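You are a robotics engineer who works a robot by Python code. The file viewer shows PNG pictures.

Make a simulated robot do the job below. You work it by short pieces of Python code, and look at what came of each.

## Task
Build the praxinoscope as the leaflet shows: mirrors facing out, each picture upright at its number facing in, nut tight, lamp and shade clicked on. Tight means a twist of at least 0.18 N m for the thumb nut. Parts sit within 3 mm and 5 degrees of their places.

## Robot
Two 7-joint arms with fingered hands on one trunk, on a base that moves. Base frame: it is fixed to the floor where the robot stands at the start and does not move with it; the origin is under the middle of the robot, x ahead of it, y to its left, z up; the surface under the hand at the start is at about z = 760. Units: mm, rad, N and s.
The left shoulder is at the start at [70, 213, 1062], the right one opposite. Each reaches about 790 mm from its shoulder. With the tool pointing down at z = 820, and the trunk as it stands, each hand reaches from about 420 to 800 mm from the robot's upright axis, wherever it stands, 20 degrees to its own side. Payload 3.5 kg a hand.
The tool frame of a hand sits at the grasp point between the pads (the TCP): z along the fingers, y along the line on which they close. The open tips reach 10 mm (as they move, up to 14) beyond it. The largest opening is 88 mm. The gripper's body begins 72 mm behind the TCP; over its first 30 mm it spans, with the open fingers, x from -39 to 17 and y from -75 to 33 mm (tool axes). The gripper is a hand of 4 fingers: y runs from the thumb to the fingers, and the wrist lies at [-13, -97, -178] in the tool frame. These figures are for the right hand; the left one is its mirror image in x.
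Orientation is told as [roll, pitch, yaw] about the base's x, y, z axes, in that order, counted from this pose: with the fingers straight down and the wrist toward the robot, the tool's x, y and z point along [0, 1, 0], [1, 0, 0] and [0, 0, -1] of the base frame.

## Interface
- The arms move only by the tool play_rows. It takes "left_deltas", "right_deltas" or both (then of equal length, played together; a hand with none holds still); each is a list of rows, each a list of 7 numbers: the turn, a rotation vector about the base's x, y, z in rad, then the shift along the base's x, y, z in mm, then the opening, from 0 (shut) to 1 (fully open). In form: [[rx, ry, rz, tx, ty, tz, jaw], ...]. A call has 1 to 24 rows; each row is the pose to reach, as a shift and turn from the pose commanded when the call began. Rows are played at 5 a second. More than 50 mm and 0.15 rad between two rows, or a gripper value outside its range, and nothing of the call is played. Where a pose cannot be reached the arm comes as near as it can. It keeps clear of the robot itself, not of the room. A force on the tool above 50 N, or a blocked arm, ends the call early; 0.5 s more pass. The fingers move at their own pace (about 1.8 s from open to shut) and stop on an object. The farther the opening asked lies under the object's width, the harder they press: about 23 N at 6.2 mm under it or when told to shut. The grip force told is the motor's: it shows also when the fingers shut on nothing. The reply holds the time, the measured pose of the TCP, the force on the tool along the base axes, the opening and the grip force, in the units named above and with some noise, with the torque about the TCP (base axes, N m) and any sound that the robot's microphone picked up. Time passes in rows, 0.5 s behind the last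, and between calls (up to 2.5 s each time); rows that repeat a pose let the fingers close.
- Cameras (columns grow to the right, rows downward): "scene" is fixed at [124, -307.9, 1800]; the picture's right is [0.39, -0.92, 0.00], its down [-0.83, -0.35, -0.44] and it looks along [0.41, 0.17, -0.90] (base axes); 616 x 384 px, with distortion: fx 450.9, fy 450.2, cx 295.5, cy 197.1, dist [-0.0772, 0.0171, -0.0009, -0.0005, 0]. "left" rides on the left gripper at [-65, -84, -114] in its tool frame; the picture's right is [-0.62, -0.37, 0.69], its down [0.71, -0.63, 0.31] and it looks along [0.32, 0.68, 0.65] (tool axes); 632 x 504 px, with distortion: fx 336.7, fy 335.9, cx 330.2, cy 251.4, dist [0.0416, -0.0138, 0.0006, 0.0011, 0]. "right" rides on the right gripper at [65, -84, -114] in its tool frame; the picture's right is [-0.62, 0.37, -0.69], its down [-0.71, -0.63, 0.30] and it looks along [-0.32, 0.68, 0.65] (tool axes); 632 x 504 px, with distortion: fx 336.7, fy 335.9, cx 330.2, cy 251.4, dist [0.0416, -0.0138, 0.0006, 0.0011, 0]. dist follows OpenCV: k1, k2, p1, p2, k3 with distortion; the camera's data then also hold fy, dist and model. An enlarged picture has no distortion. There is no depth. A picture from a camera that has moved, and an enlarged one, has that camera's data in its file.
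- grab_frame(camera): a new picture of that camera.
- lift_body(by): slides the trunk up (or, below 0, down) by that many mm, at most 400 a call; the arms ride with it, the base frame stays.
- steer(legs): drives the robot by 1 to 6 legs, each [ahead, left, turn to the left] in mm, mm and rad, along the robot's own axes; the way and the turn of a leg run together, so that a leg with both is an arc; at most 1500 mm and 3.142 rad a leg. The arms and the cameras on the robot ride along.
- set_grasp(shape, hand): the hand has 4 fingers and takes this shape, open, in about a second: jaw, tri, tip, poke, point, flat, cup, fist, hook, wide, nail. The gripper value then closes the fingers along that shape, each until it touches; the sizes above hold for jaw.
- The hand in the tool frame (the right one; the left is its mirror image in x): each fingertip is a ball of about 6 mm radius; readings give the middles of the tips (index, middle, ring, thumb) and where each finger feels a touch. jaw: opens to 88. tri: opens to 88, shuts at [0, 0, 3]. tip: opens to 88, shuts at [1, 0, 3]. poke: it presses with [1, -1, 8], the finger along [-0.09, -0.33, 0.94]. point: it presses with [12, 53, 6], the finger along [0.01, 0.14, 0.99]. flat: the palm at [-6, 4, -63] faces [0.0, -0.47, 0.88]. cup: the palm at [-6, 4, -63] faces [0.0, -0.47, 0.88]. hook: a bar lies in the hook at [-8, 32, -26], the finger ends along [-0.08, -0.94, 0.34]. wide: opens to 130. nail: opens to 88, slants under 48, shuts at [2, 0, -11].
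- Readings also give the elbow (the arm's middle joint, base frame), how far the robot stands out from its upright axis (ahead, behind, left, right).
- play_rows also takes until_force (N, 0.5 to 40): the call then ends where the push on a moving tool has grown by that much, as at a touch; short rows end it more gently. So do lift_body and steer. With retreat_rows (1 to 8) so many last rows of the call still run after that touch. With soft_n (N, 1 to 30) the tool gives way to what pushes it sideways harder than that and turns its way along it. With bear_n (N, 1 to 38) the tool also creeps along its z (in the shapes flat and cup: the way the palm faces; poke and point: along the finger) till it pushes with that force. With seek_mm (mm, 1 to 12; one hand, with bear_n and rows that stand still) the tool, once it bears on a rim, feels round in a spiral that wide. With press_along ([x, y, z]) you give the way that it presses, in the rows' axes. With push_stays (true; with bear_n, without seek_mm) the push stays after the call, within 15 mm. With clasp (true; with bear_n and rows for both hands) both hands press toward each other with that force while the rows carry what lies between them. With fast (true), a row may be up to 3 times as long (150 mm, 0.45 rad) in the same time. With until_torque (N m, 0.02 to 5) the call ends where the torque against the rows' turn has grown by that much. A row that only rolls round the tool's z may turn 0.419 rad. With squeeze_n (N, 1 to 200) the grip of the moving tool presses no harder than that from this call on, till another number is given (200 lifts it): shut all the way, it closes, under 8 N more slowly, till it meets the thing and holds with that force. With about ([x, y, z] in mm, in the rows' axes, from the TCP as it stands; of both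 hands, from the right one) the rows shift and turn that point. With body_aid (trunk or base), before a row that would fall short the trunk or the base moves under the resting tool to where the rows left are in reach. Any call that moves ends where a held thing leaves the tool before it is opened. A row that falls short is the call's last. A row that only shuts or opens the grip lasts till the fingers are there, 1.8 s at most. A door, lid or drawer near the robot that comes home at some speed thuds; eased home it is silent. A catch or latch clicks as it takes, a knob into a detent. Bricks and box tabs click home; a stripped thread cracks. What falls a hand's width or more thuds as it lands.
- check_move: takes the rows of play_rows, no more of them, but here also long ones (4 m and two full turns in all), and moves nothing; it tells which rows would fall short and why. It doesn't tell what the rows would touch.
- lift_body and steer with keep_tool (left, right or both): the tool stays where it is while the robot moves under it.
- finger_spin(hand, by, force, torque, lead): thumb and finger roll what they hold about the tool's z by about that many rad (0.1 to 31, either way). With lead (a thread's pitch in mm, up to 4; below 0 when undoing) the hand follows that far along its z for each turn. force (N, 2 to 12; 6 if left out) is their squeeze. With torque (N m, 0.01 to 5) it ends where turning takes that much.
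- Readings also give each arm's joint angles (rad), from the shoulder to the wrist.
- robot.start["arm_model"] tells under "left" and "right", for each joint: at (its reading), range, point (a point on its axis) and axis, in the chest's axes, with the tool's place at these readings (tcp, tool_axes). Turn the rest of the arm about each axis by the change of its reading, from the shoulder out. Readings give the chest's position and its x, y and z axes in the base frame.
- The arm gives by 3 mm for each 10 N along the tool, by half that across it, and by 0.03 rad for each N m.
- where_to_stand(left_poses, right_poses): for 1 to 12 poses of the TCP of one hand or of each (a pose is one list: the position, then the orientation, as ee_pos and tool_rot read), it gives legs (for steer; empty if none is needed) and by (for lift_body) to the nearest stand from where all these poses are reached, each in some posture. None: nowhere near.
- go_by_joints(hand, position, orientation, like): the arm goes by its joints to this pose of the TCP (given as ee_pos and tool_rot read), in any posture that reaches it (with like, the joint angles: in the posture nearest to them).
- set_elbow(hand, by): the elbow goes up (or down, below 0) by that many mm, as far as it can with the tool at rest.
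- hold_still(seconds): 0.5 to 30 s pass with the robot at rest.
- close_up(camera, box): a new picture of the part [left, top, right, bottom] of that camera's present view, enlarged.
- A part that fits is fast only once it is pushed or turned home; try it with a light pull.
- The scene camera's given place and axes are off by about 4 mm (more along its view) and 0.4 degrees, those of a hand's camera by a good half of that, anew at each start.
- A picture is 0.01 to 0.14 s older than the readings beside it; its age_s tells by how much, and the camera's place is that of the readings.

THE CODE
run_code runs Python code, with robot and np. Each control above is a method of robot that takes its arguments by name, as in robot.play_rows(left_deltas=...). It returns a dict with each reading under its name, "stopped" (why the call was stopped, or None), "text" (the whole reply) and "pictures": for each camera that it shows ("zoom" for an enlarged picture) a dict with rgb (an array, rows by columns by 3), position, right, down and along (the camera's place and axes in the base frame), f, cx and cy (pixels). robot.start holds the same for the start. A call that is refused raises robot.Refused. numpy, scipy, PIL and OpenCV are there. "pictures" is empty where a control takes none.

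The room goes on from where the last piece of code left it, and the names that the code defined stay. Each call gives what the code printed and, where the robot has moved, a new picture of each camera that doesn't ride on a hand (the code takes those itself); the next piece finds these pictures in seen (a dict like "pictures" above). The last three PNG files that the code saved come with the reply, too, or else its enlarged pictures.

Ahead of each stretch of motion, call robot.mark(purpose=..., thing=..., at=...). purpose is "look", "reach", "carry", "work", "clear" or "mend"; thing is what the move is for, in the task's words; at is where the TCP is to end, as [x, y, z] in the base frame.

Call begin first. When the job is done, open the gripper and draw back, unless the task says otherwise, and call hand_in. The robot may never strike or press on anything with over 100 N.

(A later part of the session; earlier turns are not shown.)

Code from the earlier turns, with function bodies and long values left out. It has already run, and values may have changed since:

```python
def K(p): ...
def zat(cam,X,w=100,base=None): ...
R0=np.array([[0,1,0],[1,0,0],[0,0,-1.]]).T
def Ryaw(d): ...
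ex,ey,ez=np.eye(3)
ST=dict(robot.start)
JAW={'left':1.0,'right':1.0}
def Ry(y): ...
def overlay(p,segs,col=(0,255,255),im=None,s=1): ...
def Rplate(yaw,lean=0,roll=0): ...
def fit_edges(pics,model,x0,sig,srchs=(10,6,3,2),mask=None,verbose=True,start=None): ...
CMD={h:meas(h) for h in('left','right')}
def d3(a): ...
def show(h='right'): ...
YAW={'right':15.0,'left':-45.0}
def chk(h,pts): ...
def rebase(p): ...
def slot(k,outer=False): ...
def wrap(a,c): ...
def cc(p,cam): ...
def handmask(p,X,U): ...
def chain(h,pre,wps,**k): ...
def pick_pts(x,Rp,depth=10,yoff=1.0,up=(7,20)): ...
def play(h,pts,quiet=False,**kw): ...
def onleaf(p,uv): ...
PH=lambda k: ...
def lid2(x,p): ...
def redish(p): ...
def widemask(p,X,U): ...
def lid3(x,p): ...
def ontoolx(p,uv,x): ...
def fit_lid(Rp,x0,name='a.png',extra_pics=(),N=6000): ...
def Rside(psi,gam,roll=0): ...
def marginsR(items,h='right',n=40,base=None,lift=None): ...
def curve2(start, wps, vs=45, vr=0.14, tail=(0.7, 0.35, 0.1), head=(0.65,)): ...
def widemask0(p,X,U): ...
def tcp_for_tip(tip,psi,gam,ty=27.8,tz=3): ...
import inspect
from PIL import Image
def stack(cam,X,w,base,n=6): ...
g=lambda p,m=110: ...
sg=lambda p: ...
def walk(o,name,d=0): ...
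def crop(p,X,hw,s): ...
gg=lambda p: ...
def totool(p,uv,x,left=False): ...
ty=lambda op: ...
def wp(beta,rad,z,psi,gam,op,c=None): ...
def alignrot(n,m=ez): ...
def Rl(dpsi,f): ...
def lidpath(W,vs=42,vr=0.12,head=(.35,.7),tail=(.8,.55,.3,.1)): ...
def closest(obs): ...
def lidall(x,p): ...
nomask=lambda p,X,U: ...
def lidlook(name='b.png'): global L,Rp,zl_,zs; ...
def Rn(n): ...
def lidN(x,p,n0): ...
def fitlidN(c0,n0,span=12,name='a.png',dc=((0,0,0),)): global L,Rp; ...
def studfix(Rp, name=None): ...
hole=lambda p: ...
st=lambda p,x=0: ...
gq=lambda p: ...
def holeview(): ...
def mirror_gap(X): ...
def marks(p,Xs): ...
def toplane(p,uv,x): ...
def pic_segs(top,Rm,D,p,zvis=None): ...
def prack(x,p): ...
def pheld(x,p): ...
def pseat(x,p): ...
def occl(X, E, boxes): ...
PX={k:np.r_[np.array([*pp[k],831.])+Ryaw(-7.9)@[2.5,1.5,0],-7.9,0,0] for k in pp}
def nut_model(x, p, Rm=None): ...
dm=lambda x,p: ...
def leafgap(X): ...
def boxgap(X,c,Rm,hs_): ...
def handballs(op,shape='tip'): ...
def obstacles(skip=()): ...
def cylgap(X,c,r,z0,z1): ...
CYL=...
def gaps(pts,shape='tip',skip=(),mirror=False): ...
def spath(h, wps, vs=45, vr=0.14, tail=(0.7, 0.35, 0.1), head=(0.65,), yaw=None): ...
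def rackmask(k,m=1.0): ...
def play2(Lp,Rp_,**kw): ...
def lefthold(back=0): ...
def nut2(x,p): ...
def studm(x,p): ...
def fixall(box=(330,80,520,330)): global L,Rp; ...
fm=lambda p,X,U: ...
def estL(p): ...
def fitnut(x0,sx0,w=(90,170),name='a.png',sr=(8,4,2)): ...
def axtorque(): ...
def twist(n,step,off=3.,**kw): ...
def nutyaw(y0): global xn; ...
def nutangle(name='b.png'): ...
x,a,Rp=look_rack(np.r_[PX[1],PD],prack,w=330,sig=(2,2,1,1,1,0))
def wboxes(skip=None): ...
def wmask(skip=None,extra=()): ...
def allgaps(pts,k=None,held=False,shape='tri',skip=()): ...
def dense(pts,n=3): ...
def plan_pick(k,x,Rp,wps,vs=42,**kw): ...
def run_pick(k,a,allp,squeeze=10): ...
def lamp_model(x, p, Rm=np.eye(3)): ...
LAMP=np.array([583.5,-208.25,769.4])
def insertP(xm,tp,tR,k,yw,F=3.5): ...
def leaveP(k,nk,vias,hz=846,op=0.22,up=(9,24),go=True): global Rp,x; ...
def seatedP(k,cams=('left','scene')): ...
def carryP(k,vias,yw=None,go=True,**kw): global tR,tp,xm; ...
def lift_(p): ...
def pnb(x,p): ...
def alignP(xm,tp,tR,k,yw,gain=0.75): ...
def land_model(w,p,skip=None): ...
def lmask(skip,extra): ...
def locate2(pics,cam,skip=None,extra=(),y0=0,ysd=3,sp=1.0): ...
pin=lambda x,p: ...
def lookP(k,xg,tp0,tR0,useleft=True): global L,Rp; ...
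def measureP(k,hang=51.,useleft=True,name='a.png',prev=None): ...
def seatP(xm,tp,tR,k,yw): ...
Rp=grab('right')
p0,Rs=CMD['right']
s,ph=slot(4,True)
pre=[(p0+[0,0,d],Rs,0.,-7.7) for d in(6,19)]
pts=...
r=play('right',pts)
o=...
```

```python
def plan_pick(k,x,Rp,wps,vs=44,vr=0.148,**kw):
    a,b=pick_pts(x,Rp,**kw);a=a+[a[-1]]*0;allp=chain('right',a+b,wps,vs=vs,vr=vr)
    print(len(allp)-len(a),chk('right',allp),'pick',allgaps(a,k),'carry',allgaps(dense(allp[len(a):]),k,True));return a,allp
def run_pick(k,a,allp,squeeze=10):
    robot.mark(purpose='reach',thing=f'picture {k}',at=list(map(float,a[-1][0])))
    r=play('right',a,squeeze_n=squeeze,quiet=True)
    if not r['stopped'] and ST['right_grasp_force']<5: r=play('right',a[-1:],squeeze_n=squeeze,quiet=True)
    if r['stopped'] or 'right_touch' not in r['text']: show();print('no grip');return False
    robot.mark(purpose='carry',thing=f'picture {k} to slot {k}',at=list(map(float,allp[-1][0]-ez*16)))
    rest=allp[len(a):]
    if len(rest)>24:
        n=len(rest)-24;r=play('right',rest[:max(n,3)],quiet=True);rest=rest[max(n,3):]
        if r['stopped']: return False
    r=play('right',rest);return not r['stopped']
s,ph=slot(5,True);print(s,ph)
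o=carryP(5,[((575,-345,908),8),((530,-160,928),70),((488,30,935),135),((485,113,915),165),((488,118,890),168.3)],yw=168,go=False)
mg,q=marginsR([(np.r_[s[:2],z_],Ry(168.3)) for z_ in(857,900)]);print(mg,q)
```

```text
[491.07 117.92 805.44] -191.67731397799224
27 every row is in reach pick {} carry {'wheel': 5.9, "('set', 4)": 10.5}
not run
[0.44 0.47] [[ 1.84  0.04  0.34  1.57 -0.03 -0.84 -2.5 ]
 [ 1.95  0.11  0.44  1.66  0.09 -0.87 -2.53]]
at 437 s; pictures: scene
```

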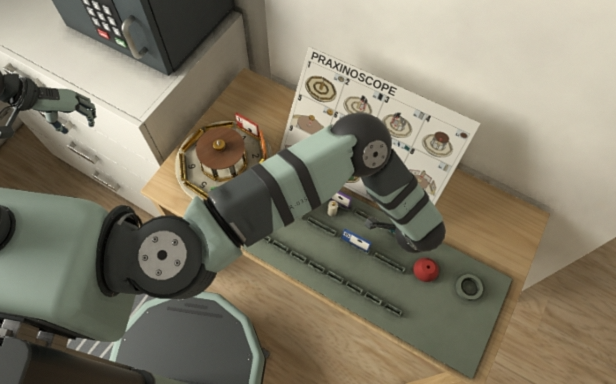

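```python
o=carryP(5,[((575,-345,908),8),((530,-160,928),70),((488,30,937),135),((485,113,915),165),((488,118,890),168.3)],yw=168)
```

```text
27 every row is in reach pick {} carry {'wheel': 5.9, "('set', 4)": 10.7}
  >>  ['right_touch: [[7.7, 2.7, 2.4], [-7.3, 3.6, 3.6], -, [0.0, -1.8, 2.7]]']
  >>  ['right_touch: [[7.6, 3.0, 3.7], [-7.0, 1.8, 3.1], -, [0.1, -2.1, 3.4]]']
  >>  ['right_touch: [[7.0, 1.9, 3.6], [-7.4, 1.3, 3.5], -, [-0.1, -2.4, 3.2]]']
right t 445.9 pos [489.0, 120.7, 875.2] rot [ -0.17   0.17 168.22] F [0.6, 0.4, 0.2] T [0.03, 0.02, 0.02] w 0.0 gf 10.0 q [1.92, -0.223, -0.051, 1.587, -0.693, -0.756, -2.14]
[[7.6, 6.9, 4.0], [-6.3, 5.2, 4.5], [-21.8, -3.3, -55.7], [-0.2, -7.0, 3.5]]
stations R [-0.89  0.31  0.22 -0.04 -0.02  0.06 -0.35] 150 L [-0.71  0.03 -1.24  0.02  0.03 -0.04  0.15]
right cam [ 0.29  0.35 16.92] -0.25 [2.59 2.55] score 94
left cam  [ 0.41 -0.12 15.88] -0.15 [2.86 2.23]
joint scores [120, 28]
all cams  [ 0.67 -0.   16.12] -0.55 [2.81 2.35] in hand [ 1.15 -3.03 52.91] change 0
at 446 s; pictures: scene, a.png
```

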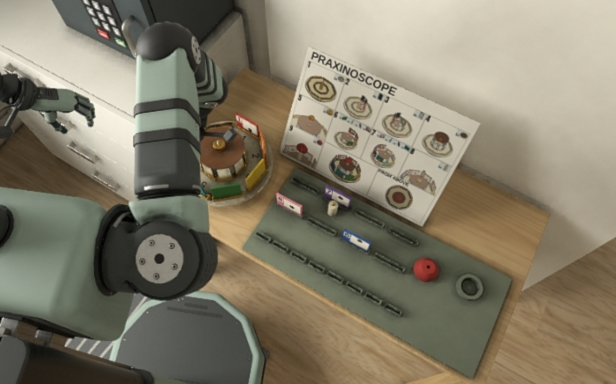

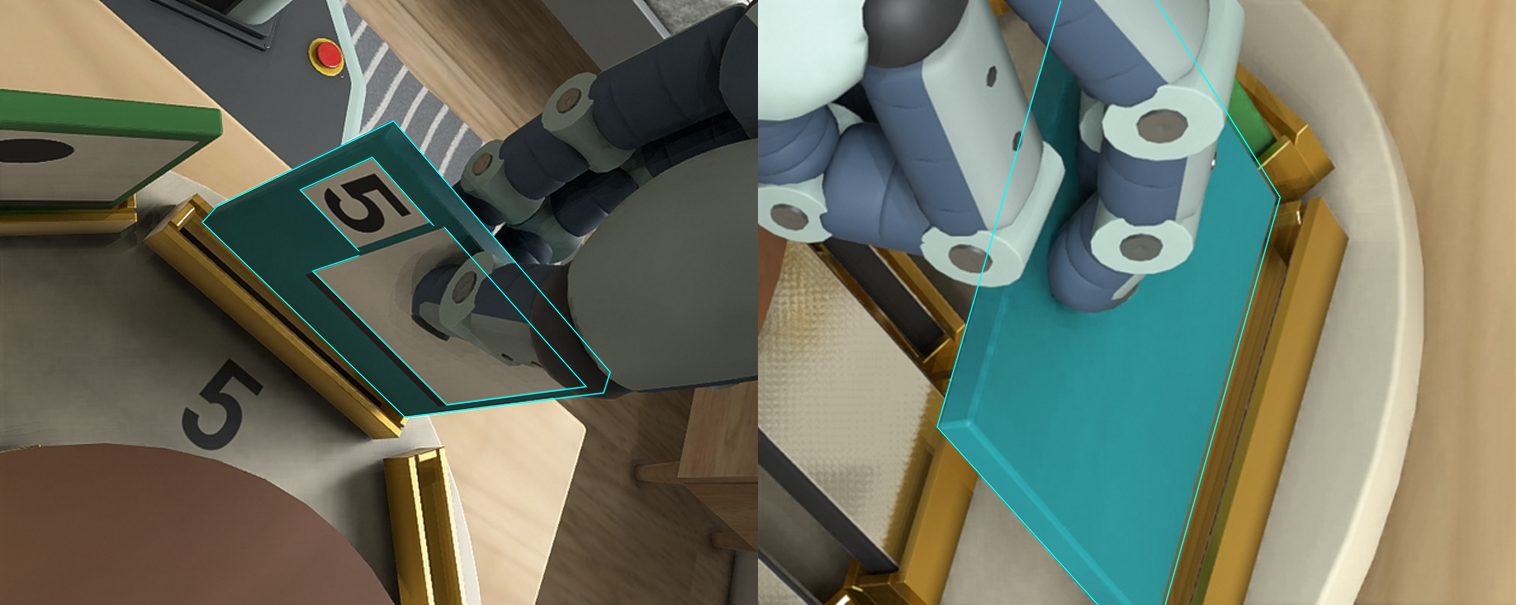

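```python
src_=inspect.getsource(lookP).replace("ez*25,105,L)","ez*25,150,L)");exec(src_)
xs5=seatP(*o[:3],5,o[3])
```

```text
>>  ['right_touch: [[7.2, 2.1, 3.1], [-6.9, 1.6, 4.6], -, [-0.1, -3.1, 2.3]]']
stations R [-0.37  0.31  0.5  -0.03 -0.03  0.05 -0.11] 149 L [-0.74 -0.01 -1.1   0.03  0.04 -0.05  0.25]
right cam [ 0.47 -0.07 13.73] 0.23 [-0.15 -0.16] score 97
left cam  [ 0.72 -0.61 12.74] 0.34 [ 0.02 -0.24]
joint scores [82, 47]
all cams  [ 0.6  -0.53 13.14] 0.25 [ 0.32 -0.32] in hand [ 0.86 -3.17 53.12] change 0.32
  >> stopped in row 11 (right hand): the force on the tool changed by as much as was asked ['right_touch: [[6.9, 1.7, 2.9], [-7.1, 1.8, 3.5], -, [0.2, -3.0, 3.6]]']
right t 449.6 pos [493.0, 117.6, 858.7] rot [ -2.23  -3.21 168.91] F [0.3, 0.4, 0.3] T [-0.02, 0.0, -0.05] w 0.0 gf 10.1 q [1.831, -0.162, -0.054, 1.499, -0.726, -0.803, -2.169]
stations R [-0.79  0.98  0.32  0.03 -0.12  0.07 -0.27] 127 L [-0.68  0.11 -1.1   0.01  0.06 -0.04  0.12]
foot by hand height 0.25 fit [-0.25 -0.14  0.25] 0.39 [-1.73 -0.21] wheel -11.77
at 450 s; pictures: scene, b.png, a.png
```

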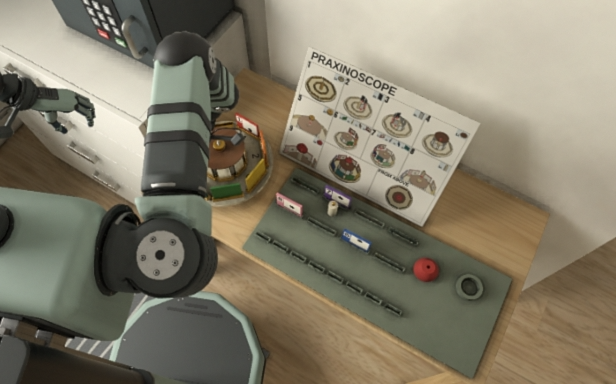

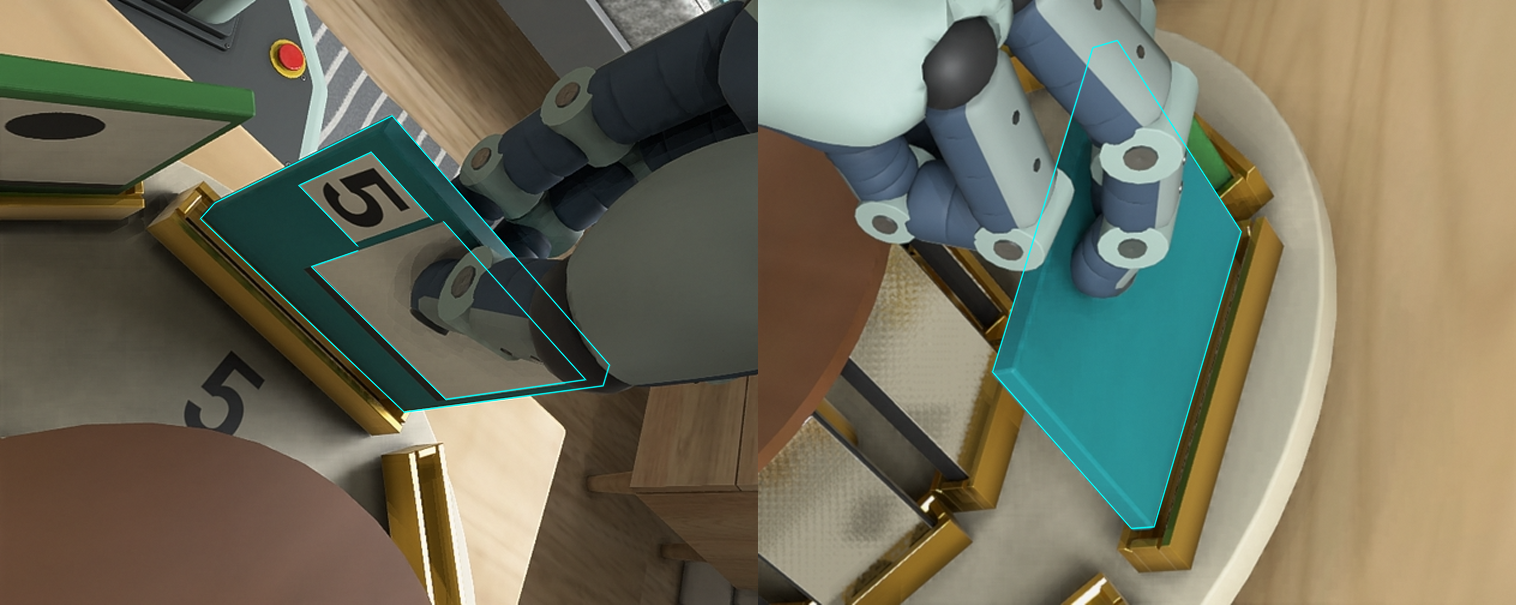

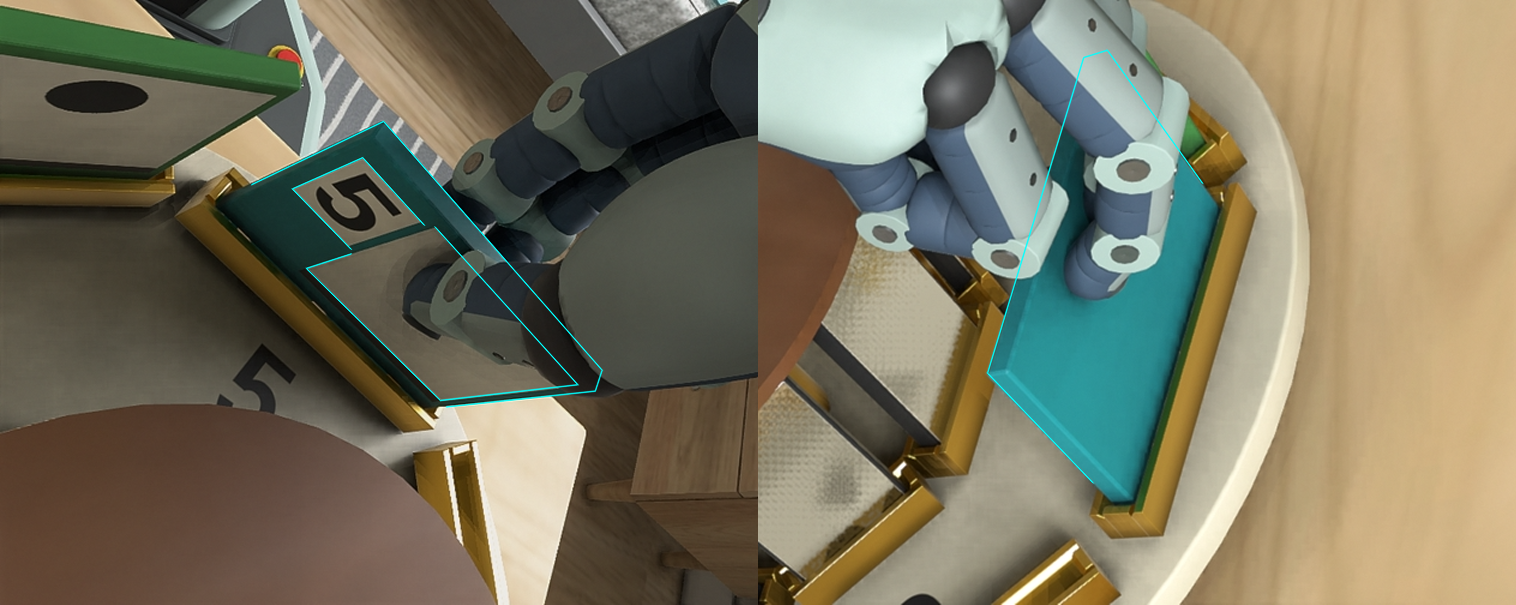

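```python
src_=inspect.getsource(seatedP).replace("105 if c=='left'","150 if c=='left'");exec(src_)
leaveP(5,6,[((495,50,897),140),((515,-220,875),22)])
```

```text
27 every row is in reach {"('set', 5)": 10.7, "('pic', 6)": 10.7}
right t 457.4 pos [522.9, -288.9, 843.7] rot [ 0.17  0.34 -8.25] F [0.4, -0.3, 0.2] T [0.05, -0.01, 0.02] w 19.4 gf 0.0 q [2.217, 1.002, -0.675, 2.046, -0.616, 0.579, -0.93]
fit [ 522.41 -288.41  831.4    -7.44   -0.19   -0.23   69.17    5.03   61.16  -32.12   13.99    2.69   43.86   32.08   15.      4.64   26.78] sd [0.37 0.25 0.63 0.21 0.24] n 86 med 0.07
slot 5 off [ 0.1  -0.18  0.12] yaw,lean,roll 0.29 [0.44 0.17] sd [0.22 0.26 0.2  0.14 0.28 0.33] wheel -11.77 0.05
at 457 s; pictures: scene, a.png
```

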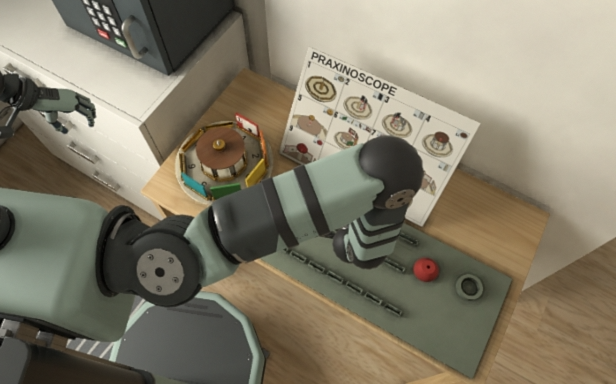

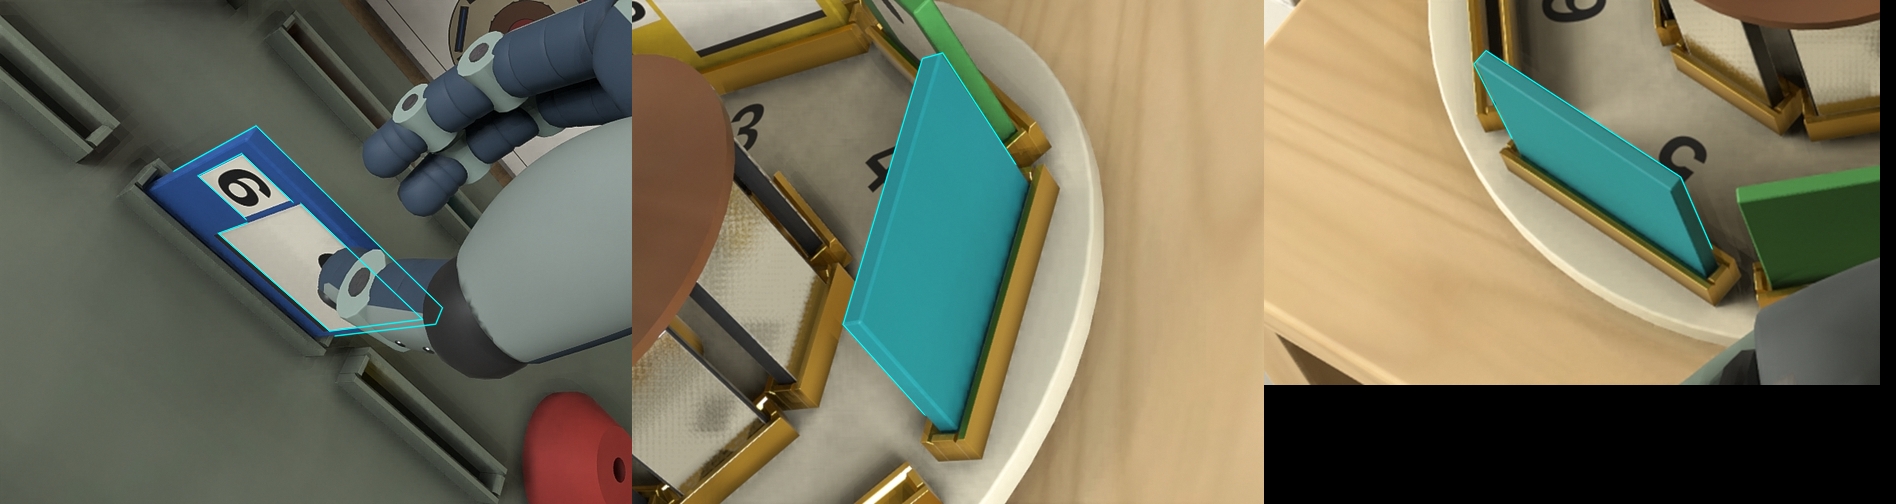

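```python
s,ph=slot(6,True);print(s,ph)
o=carryP(6,[((522,-250,910),2),((520,-60,938),52),((524,130,940),108),((534,185,915),123),((535,186,890),123.2)],yw=123)
```

```text
[536.75 185.07 805.44] -236.77392674473106
22 every row is in reach pick {} carry {'wheel': 5.9, "('set', 5)": 9.6, 'lid': 14.8}
  >>  ['right_touch: [[7.1, 1.0, 2.7], [-7.2, 0.9, 4.2], -, [-0.2, -4.3, 1.5]]']
  >>  ['right_touch: [[6.9, 2.9, 3.5], [-8.1, 1.1, 2.9], -, [0.2, -3.5, 1.6]]']
right t 465.0 pos [537.9, 185.4, 873.4] rot [ -0.34  -0.17 123.3 ] F [0.5, -0.1, 0.0] T [0.02, 0.0, 0.01] w 2.2 gf 9.9 q [1.881, -0.077, 0.084, 1.532, -0.637, -0.41, -1.543]
[[6.8, 5.5, 2.6], [-7.8, 4.7, 2.9], [-20.7, -4.1, -55.0], [0.1, -7.2, 2.1]]
stations R [-0.51  1.05 -0.31 -0.04 -0.02  0.04 -0.13] 153 L [-0.66  0.6  -0.32 -0.01 -0.03 -0.01  0.08]
right cam [-3.06 -0.93 16.82] -5.59 [ 2.78 -1.35] score 97
left cam  [-3.82 -1.76 15.67] -6.69 [ 2.66 -1.73]
joint scores [116, 42]
all cams  [-2.93 -1.1  16.48] -5.9 [ 2.93 -1.75] in hand [-1.56 -4.31 50.26] change 0
at 465 s; pictures: scene, a.png
```

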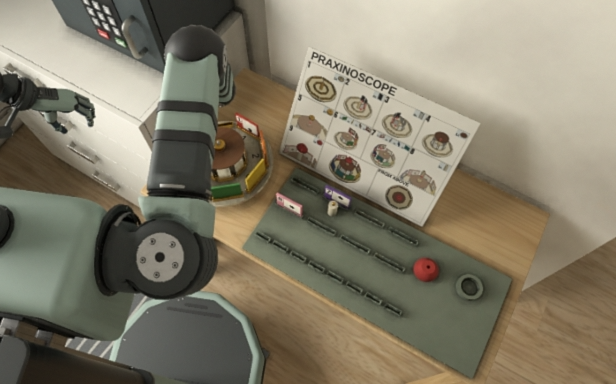

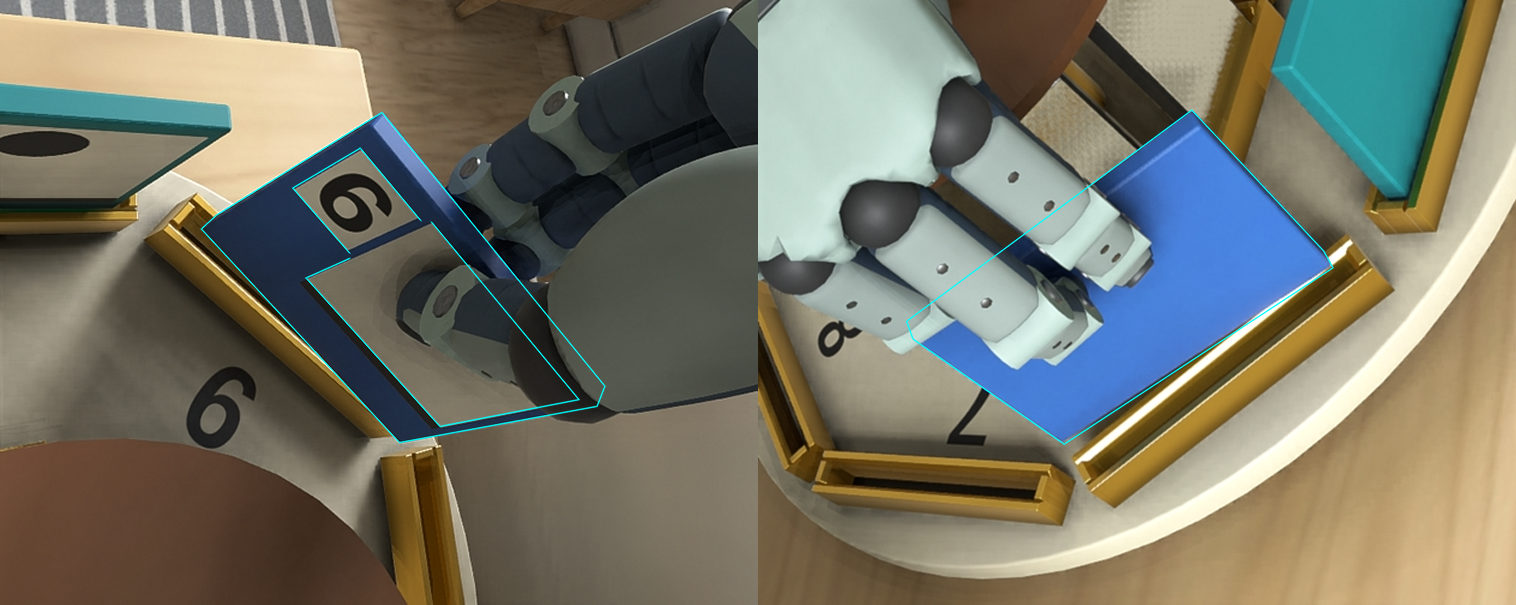

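```python
xs6=seatP(*o[:3],6,o[3])
```

```text
>>  ['right_touch: [[6.8, 2.3, 3.3], [-5.3, 0.9, 2.7], -, [0.0, -3.7, 1.9]]']
stations R [ 0.81  0.8  -0.03 -0.1  -0.17  0.01  0.22] 154 L [-0.46  0.55 -0.25 -0.01 -0.01  0.    0.19]
right cam [-0.84  0.88 14.44] 4.07 [0.75 0.14] score 101
left cam  [ 0.27  0.49 13.67] 4.41 [ 1.15 -0.19]
joint scores [105, 31]
all cams  [-0.21  0.39 13.35] 3.83 [ 1.09 -0.06] in hand [-1.85 -5.13 51.13] change 0.87
look first
at 466 s; pictures: scene, b.png
```

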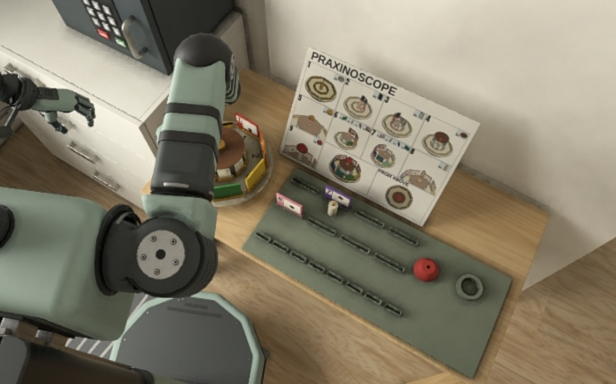

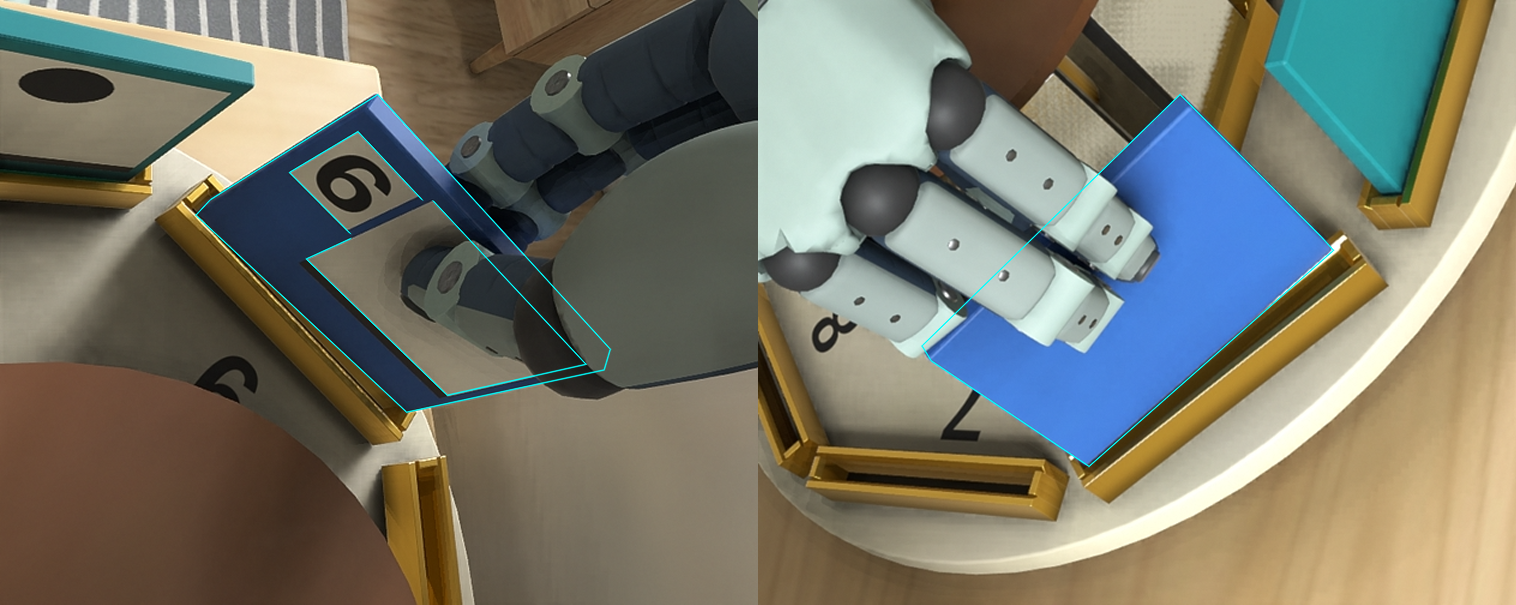

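```python
xm,tp,tR,yw=seatP.last;xm=xm.copy();xm[3]-=0.5
o=alignP(xm,tp,tR,6,yw);print(ST['right_fingertips'])
```

```text
>>  ['right_touch: [[6.9, 2.6, 3.0], [-6.1, 0.8, 3.0], -, [0.5, -3.1, 1.3]]']
stations R [-0.76  0.87  0.95 -0.03 -0.09  0.02 -0.11] 162 L [-0.63  0.52 -0.17 -0.   -0.02 -0.01 -0.09]
right cam [-0.83  1.18 13.95] 0.96 [-0.48  0.4 ] score 100
left cam  [-0.93  0.78 12.84] 0.77 [-0.37  0.15]
joint scores [113, 38]
all cams  [-0.62  0.97 13.45] 0.82 [-0.15  0.1 ] in hand [-1.46 -5.26 50.39] change 0.41
[[6.5, 6.0, 4.2], [-6.2, 5.5, 3.5], [-20.7, -4.1, -55.0], [0.1, -7.2, 2.1]]
at 467 s; pictures: scene, b.png
```

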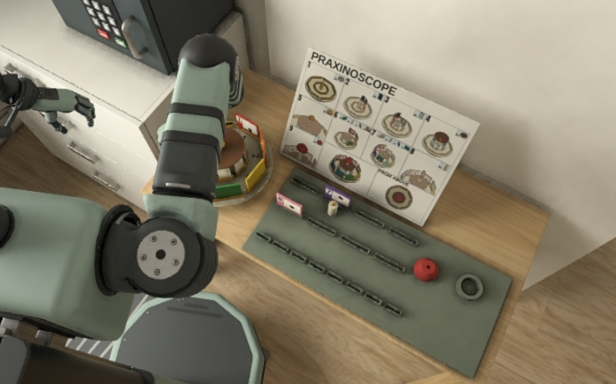

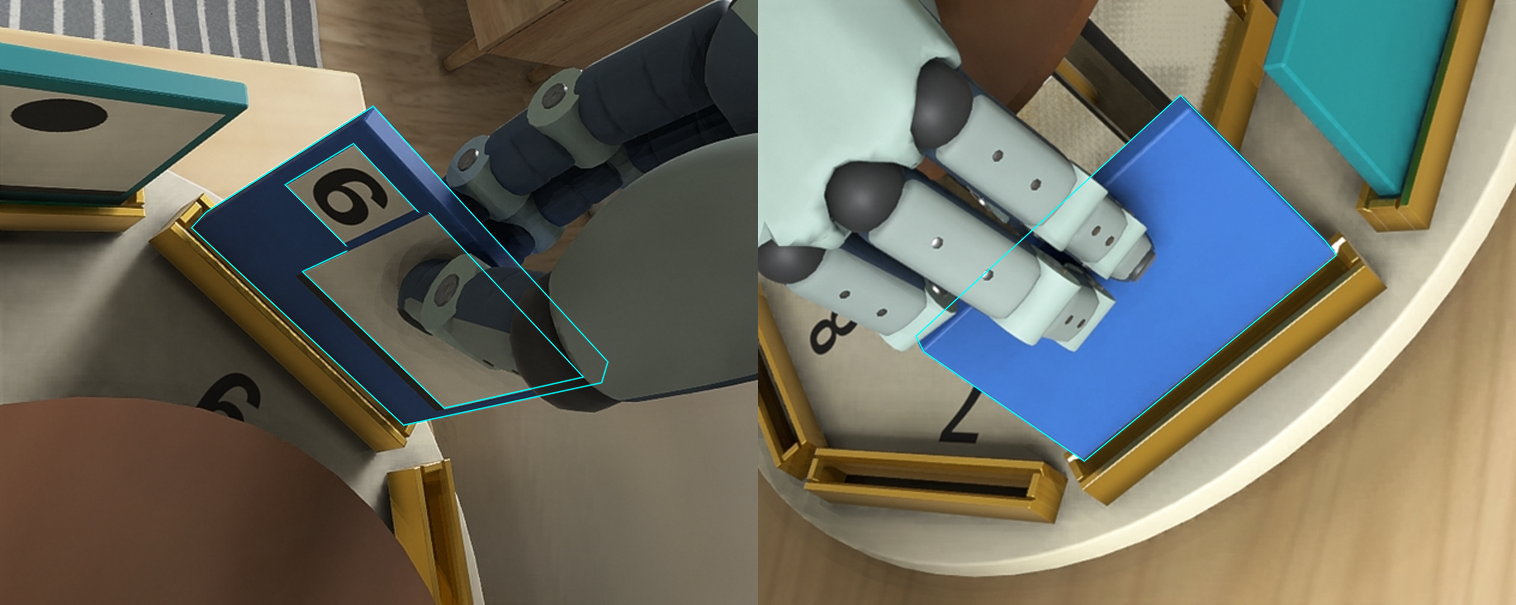

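```python
xs6=insertP(*o[:3],6,o[3])
```

```text
>> stopped in row 11 (right hand): the force on the tool changed by as much as was asked ['right_touch: [[6.9, 1.7, 2.7], [-6.0, 2.2, 2.6], -, [-0.1, -3.1, 1.9]]']
right t 469.2 pos [536.8, 186.1, 856.4] rot [  0.86  -4.47 124.85] F [0.8, 0.3, 2.2] T [0.02, 0.07, -0.01] w 0.7 gf 10.0 q [1.777, -0.03, 0.096, 1.417, -0.689, -0.494, -1.557]
stations R [-0.28 -0.08 -0.39 -0.1  -0.07  0.01 -0.34] 150 L [-0.6   0.66 -0.19 -0.02 -0.01  0.   -0.36]
foot by hand height 0.22 fit [-0.66 -0.17 -0.04] 0.34 [-0.06  0.04] wheel -12.05
at 469 s; pictures: scene, a.png
```

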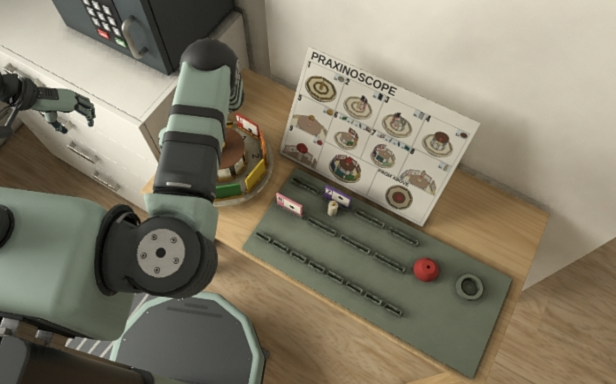

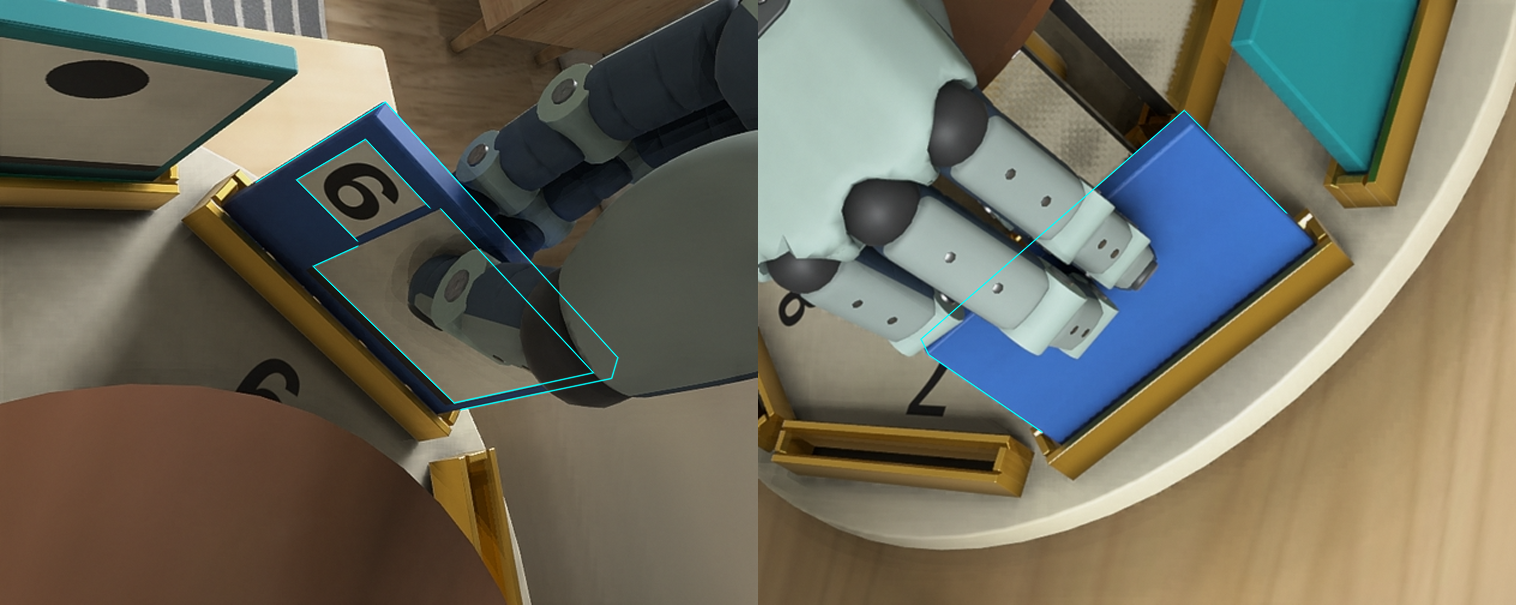

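```python
for dep in(10,8,7):
  for off in(0,8,-8):
    g_=PX[7][:3]+d3(82.1)*off+d3(-7.9);print(dep,off,allgaps([(np.r_[g_[:2],g_[2]-dep+d],Ry(-7.9),op) for d,op in[(13,.2),(3,.18),(0,.16)]],7))
leaveP(6,7,[((545,115,905),100),((595,-140,882),18)])
```

```text
10 0 {'lamp': -1.0, 'peg': 1.8}
10 8 {'lamp': 1.8, 'peg': 5.5}
10 -8 {'lamp': -0.5, 'peg': 2.5}
8 0 {'lamp': 0.4, 'peg': 2.3}
8 8 {'lamp': 2.8, 'peg': 5.9}
8 -8 {'lamp': 0.8, 'peg': 2.9}
7 0 {'lamp': 1.2, 'peg': 2.6}
7 8 {'lamp': 3.4, 'peg': 6.1}
7 -8 {'lamp': 1.5, 'peg': 3.2}
21 every row is in reach {"('set', 6)": 8.1, "('pic', 7)": 10.8, 'lid': 13.1, 'peg': 14.6, 'nut': 19.4}
right t 475.7 pos [614.9, -208.9, 845.3] rot [ 0.06 -0.06 -7.85] F [1.1, 1.4, 0.3] T [-0.03, -0.02, -0.01] w 18.8 gf 0.1 q [2.044, 0.684, -0.286, 1.962, -0.222, 0.637, -0.414]
fit [ 612.77 -207.04  831.43   -7.54   -0.22   -0.34   69.17    5.03   61.16  -32.12   13.99    2.69   43.86   32.08   15.      4.64   26.78] sd [0.31 0.25 0.59 0.22 0.22] n 90 med 0.07
slot 6 off [-0.06 -0.24 -0.33] yaw,lean,roll 0.19 [ 0.05 -0.02] sd [0.17 0.15 0.11 0.12 0.17 0.24] wheel -12.05 -0.01
at 476 s; pictures: scene, a.png
```

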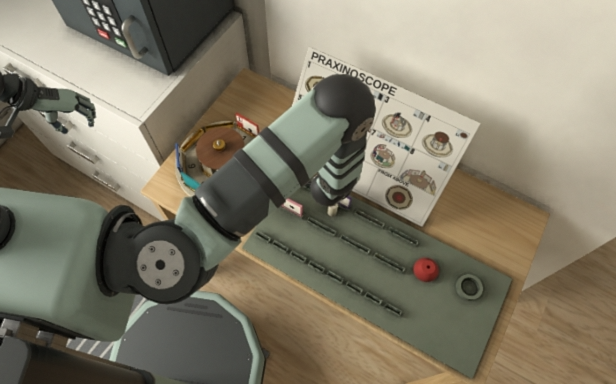

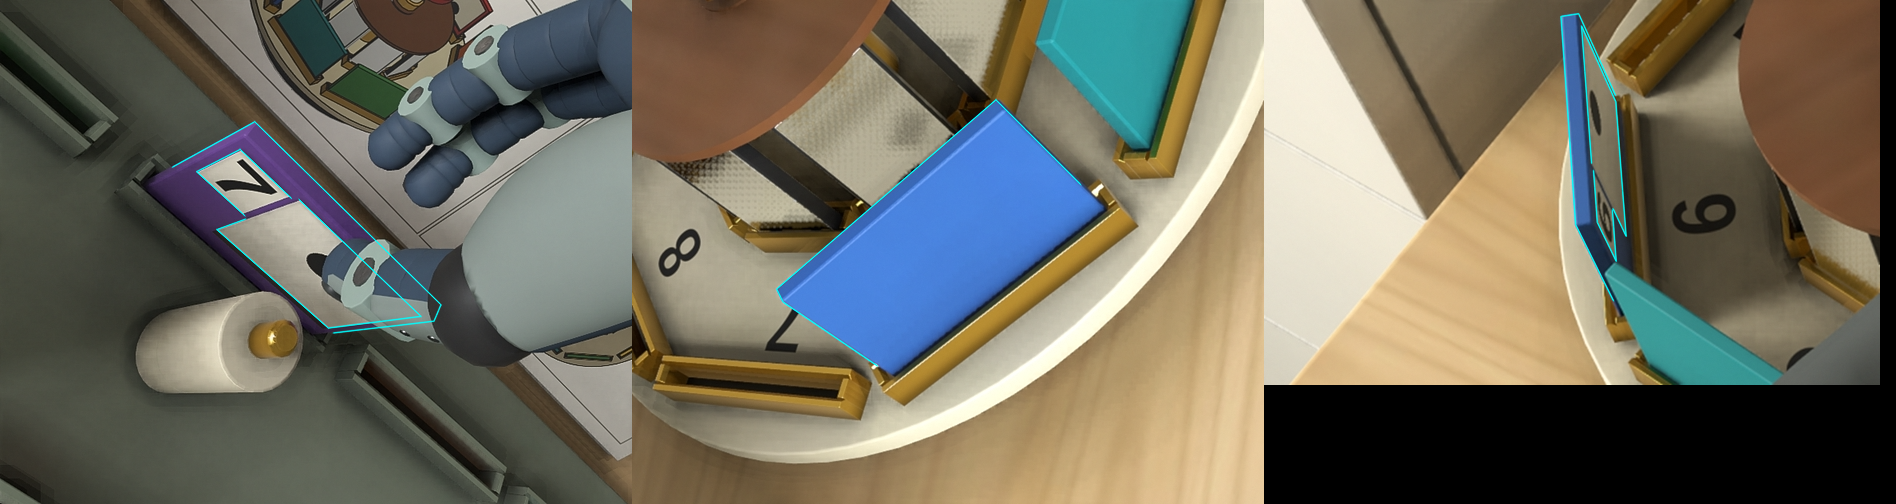

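```python
zl_=cc(zat('right',LAMP+ez*30,130,Rp),'right')
xL,_=fit_edges([zl_],lamp_model,[584.5,-206.5,815.6,11,46,3.9,9],[2,2,.5,0,0,.5,1],srchs=(14,7,3,2),mask=handmask);print('lamp rel. picture',Ryaw(7.9)@(xL[:3]-x[:3]))
Image.fromarray(overlay(zl_,lamp_model(xL,zl_))).save('b.png')
def pick_pts(x,Rp,depth=10,yoff=1.0,up=(7,20),ops=(.2,.18,.16),uoff=0.):
    rebase(Rp);y=x[3] if abs(x[3]+7.9)<1.5 else -7.9;y=(y-7.9)/2
    g_=x[:3]+d3(y)*yoff+d3(y+90)*uoff;zt=x[2]-depth;q=lambda z,j:(np.array([g_[0],g_[1],z]),Ry(y),j,y)
    return [q(zt+12,ops[0]),q(zt+3,ops[1]),q(zt,ops[2]),q(zt,0.)],[q(zt+d,0.) for d in up]
CYL['lamp']=(xL[:3],11,769,815.6);CYL['peg']=(xL[:3],4,815,824.6)
s,ph=slot(7,True);print(s,ph)
def carryP(k,vias,yw=None,go=True,hz=873,**kw):
    s,ph=slot(k,True);yw=ph if yw is None else wrap(ph,yw);g_=x[:3]
    wps=[((g_[0]+1,g_[1]+1,878+hz-873),-8,0)]+[(v,a,0) for v,a in vias]+[((*(s+d3(ph)*2)[:2],hz),yw,0)]
    a_,allp=plan_pick(k,x,Rp,wps,**kw);G=allgaps(dense(allp[len(a_)+3:]),k,True)
    if not go or 'every row' not in chk('right',allp) or min(G.values())<2: print('not run');return None
    if run_pick(k,a_,allp):
        print(ST['right_fingertips']);return measureP(k,hang=51+hz-873,useleft=measureP.useleft)
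V7=[((612,-175,915),0),((630,-20,950),35),((635,120,952),65),((618,197,925),78),((617,201,895),78)]
o=carryP(7,V7,yw=78,go=False,hz=876.5,depth=6.5,yoff=1.3,ops=(.17,.135,.13),uoff=3)
```

```text
fit [ 584.62 -206.6   815.56   11.     46.      3.93    9.  ] sd [0.04 0.07 0.15 0.07 0.17] n 140 med 0.13
lamp rel. picture [-27.95  -3.43 -15.87]
[616.88 200.05 805.44] -282.04693806115745
17 every row is in reach pick {'lamp': 3.4, 'peg': 5.3} carry {'stud': 8.2, 'wheel': 9.4, 'lamp': 12.2, 'peg': 13.2, 'nut': 13.7, "('set', 6)": 15.2}
not run
at 476 s; pictures: scene, b.png
```

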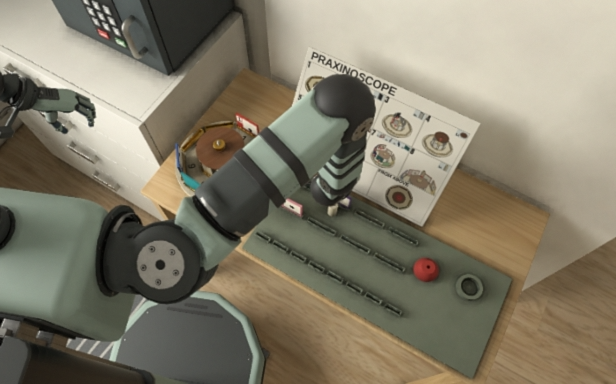

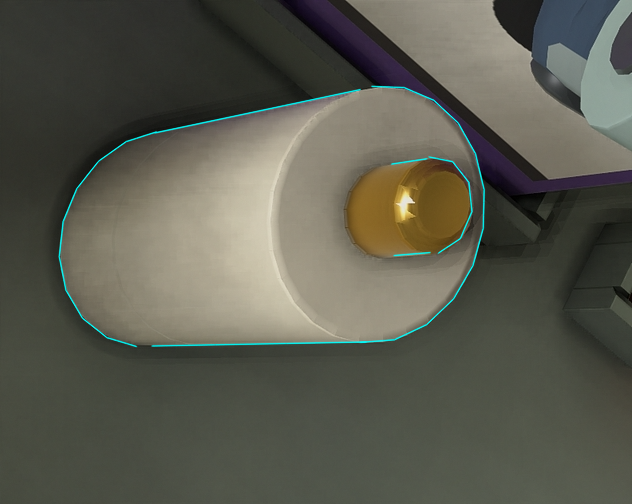

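```python
s,ph=slot(7,True);yw=wrap(ph,78);g_=x[:3];hv=s+d3(yw)*2+d3(yw+90)*3
wps=[((g_[0]+1,g_[1]+4,882),-8,0),((612,-170,918),0,0),((632,-20,955),35,0),((636,120,958),65,0),((*hv[:2]+[1,-4],927),yw,0),((*hv[:2],896),yw,0),((*hv[:2],876.5),yw,0)]
a_,allp=plan_pick(7,x,Rp,wps,depth=6.5,yoff=1.3,ops=(.17,.135,.13),uoff=3)
if run_pick(7,a_,allp):
    print(ST['right_fingertips']);o=measureP(7,54.6,prev=(np.array([-3,-2.,54.6]),R0.T@Rplate(0,1.5,0)))
```

```text
18 every row is in reach pick {'lamp': 3.4, 'peg': 5.3} carry {'wheel': 9.4, 'stud': 11.9, 'lamp': 12.2, "('set', 6)": 13.0, 'peg': 13.2, 'nut': 19.6}
  >>  ['right_touch: [[7.0, 0.7, 3.9], [-8.5, 2.0, 3.1], -, [-0.9, -4.2, 2.3]]']
  >>  ['right_touch: [[6.6, 1.2, 2.5], [-7.4, 2.4, 3.3], -, [0.2, -3.3, 3.3]]']
right t 482.2 pos [613.4, 200.6, 875.2] rot [-0.06 -0.29 77.75] F [-0.8, -0.1, 0.2] T [-0.01, -0.02, -0.02] w 0.2 gf 10.0 q [1.904, -0.014, 0.166, 1.564, -0.403, 0.009, -0.984]
[[6.7, 5.7, 4.1], [-7.7, 6.2, 2.9], [-21.5, -2.6, -55.6], [-0.1, -7.0, 2.7]]
stations R [ 0.62 -0.46 -0.53 -0.12 -0.1   0.01 -0.06] 155 L [ 0.37 -0.24 -0.26 -0.06 -0.06  0.01  0.06]
right cam [-4.77  1.01 16.57] 3.28 [ 2.94 -0.53] score 96
left cam  [-4.19  0.99 16.04] 2.51 [ 3.32 -0.39]
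joint scores [93, 26]
all cams  [-4.14  0.36 15.41] 2.85 [ 3.05 -0.79] in hand [-4.05 -4.15 54.83] change 2.39
at 482 s; pictures: scene, a.png
```

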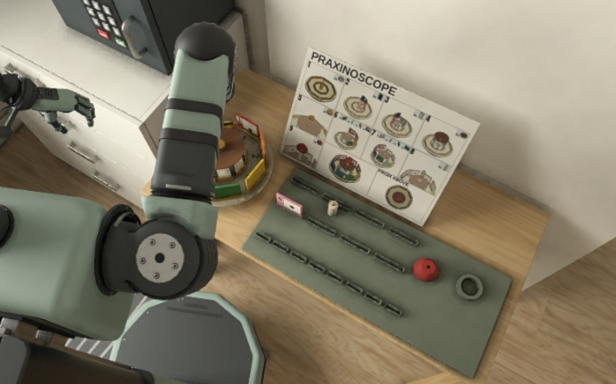

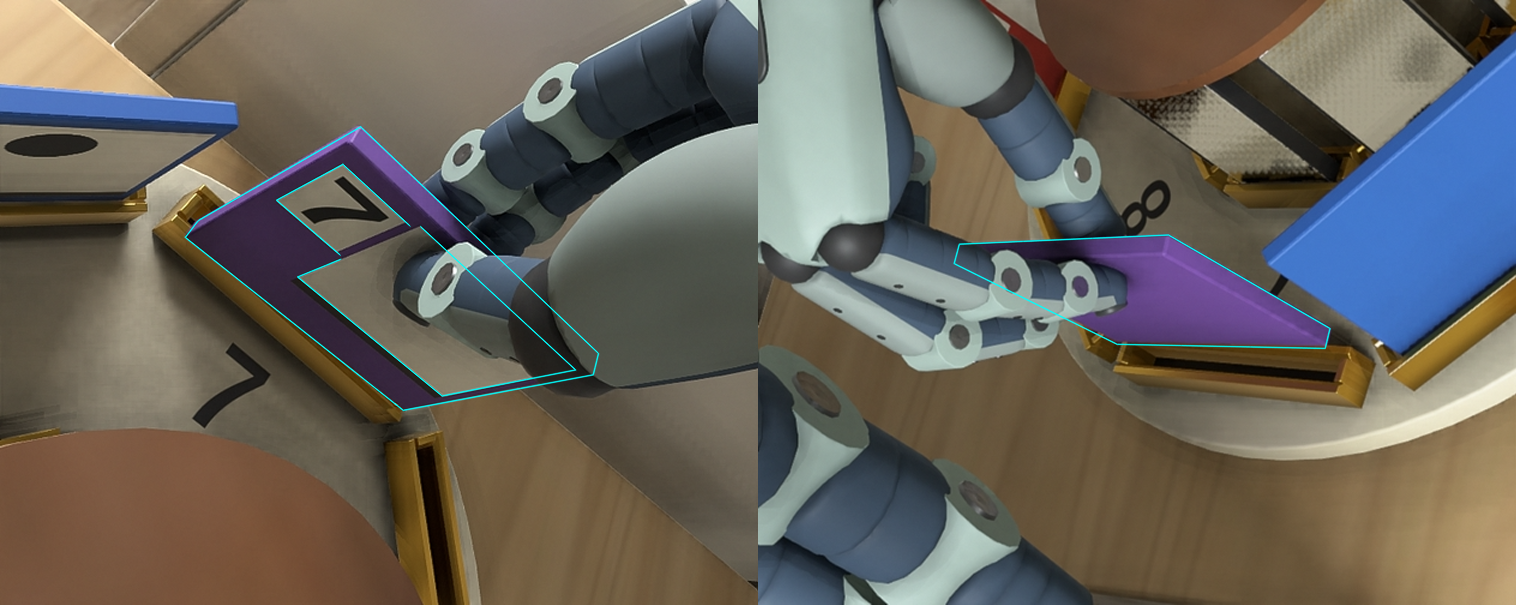

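```python
o=alignP(*o[:3],7,o[3]);print(ST['right_fingertips'])
```

```text
>>  ['right_touch: [[6.7, 0.4, 3.1], [-6.4, 2.4, 2.5], -, [0.5, -3.4, 2.9]]']
stations R [ 0.4   0.95  0.26 -0.07 -0.14  0.04 -0.12] 155 L [ 0.38 -0.33 -0.33 -0.06 -0.07  0.01  0.06]
right cam [-1.26  0.41 13.88] 0.71 [0.26 0.05] score 92
left cam  [-0.88  0.42 13.54] 0.16 [0.82 0.23]
joint scores [112, 36]
all cams  [-0.75 -0.04 12.89] 0.42 [ 0.48 -0.07] in hand [-3.83 -4.15 54.6 ] change 0.21
[[6.7, 5.7, 4.1], [-7.7, 6.2, 2.9], [-21.5, -2.6, -55.6], [-0.1, -7.0, 2.7]]
at 483 s; pictures: scene, b.png
```

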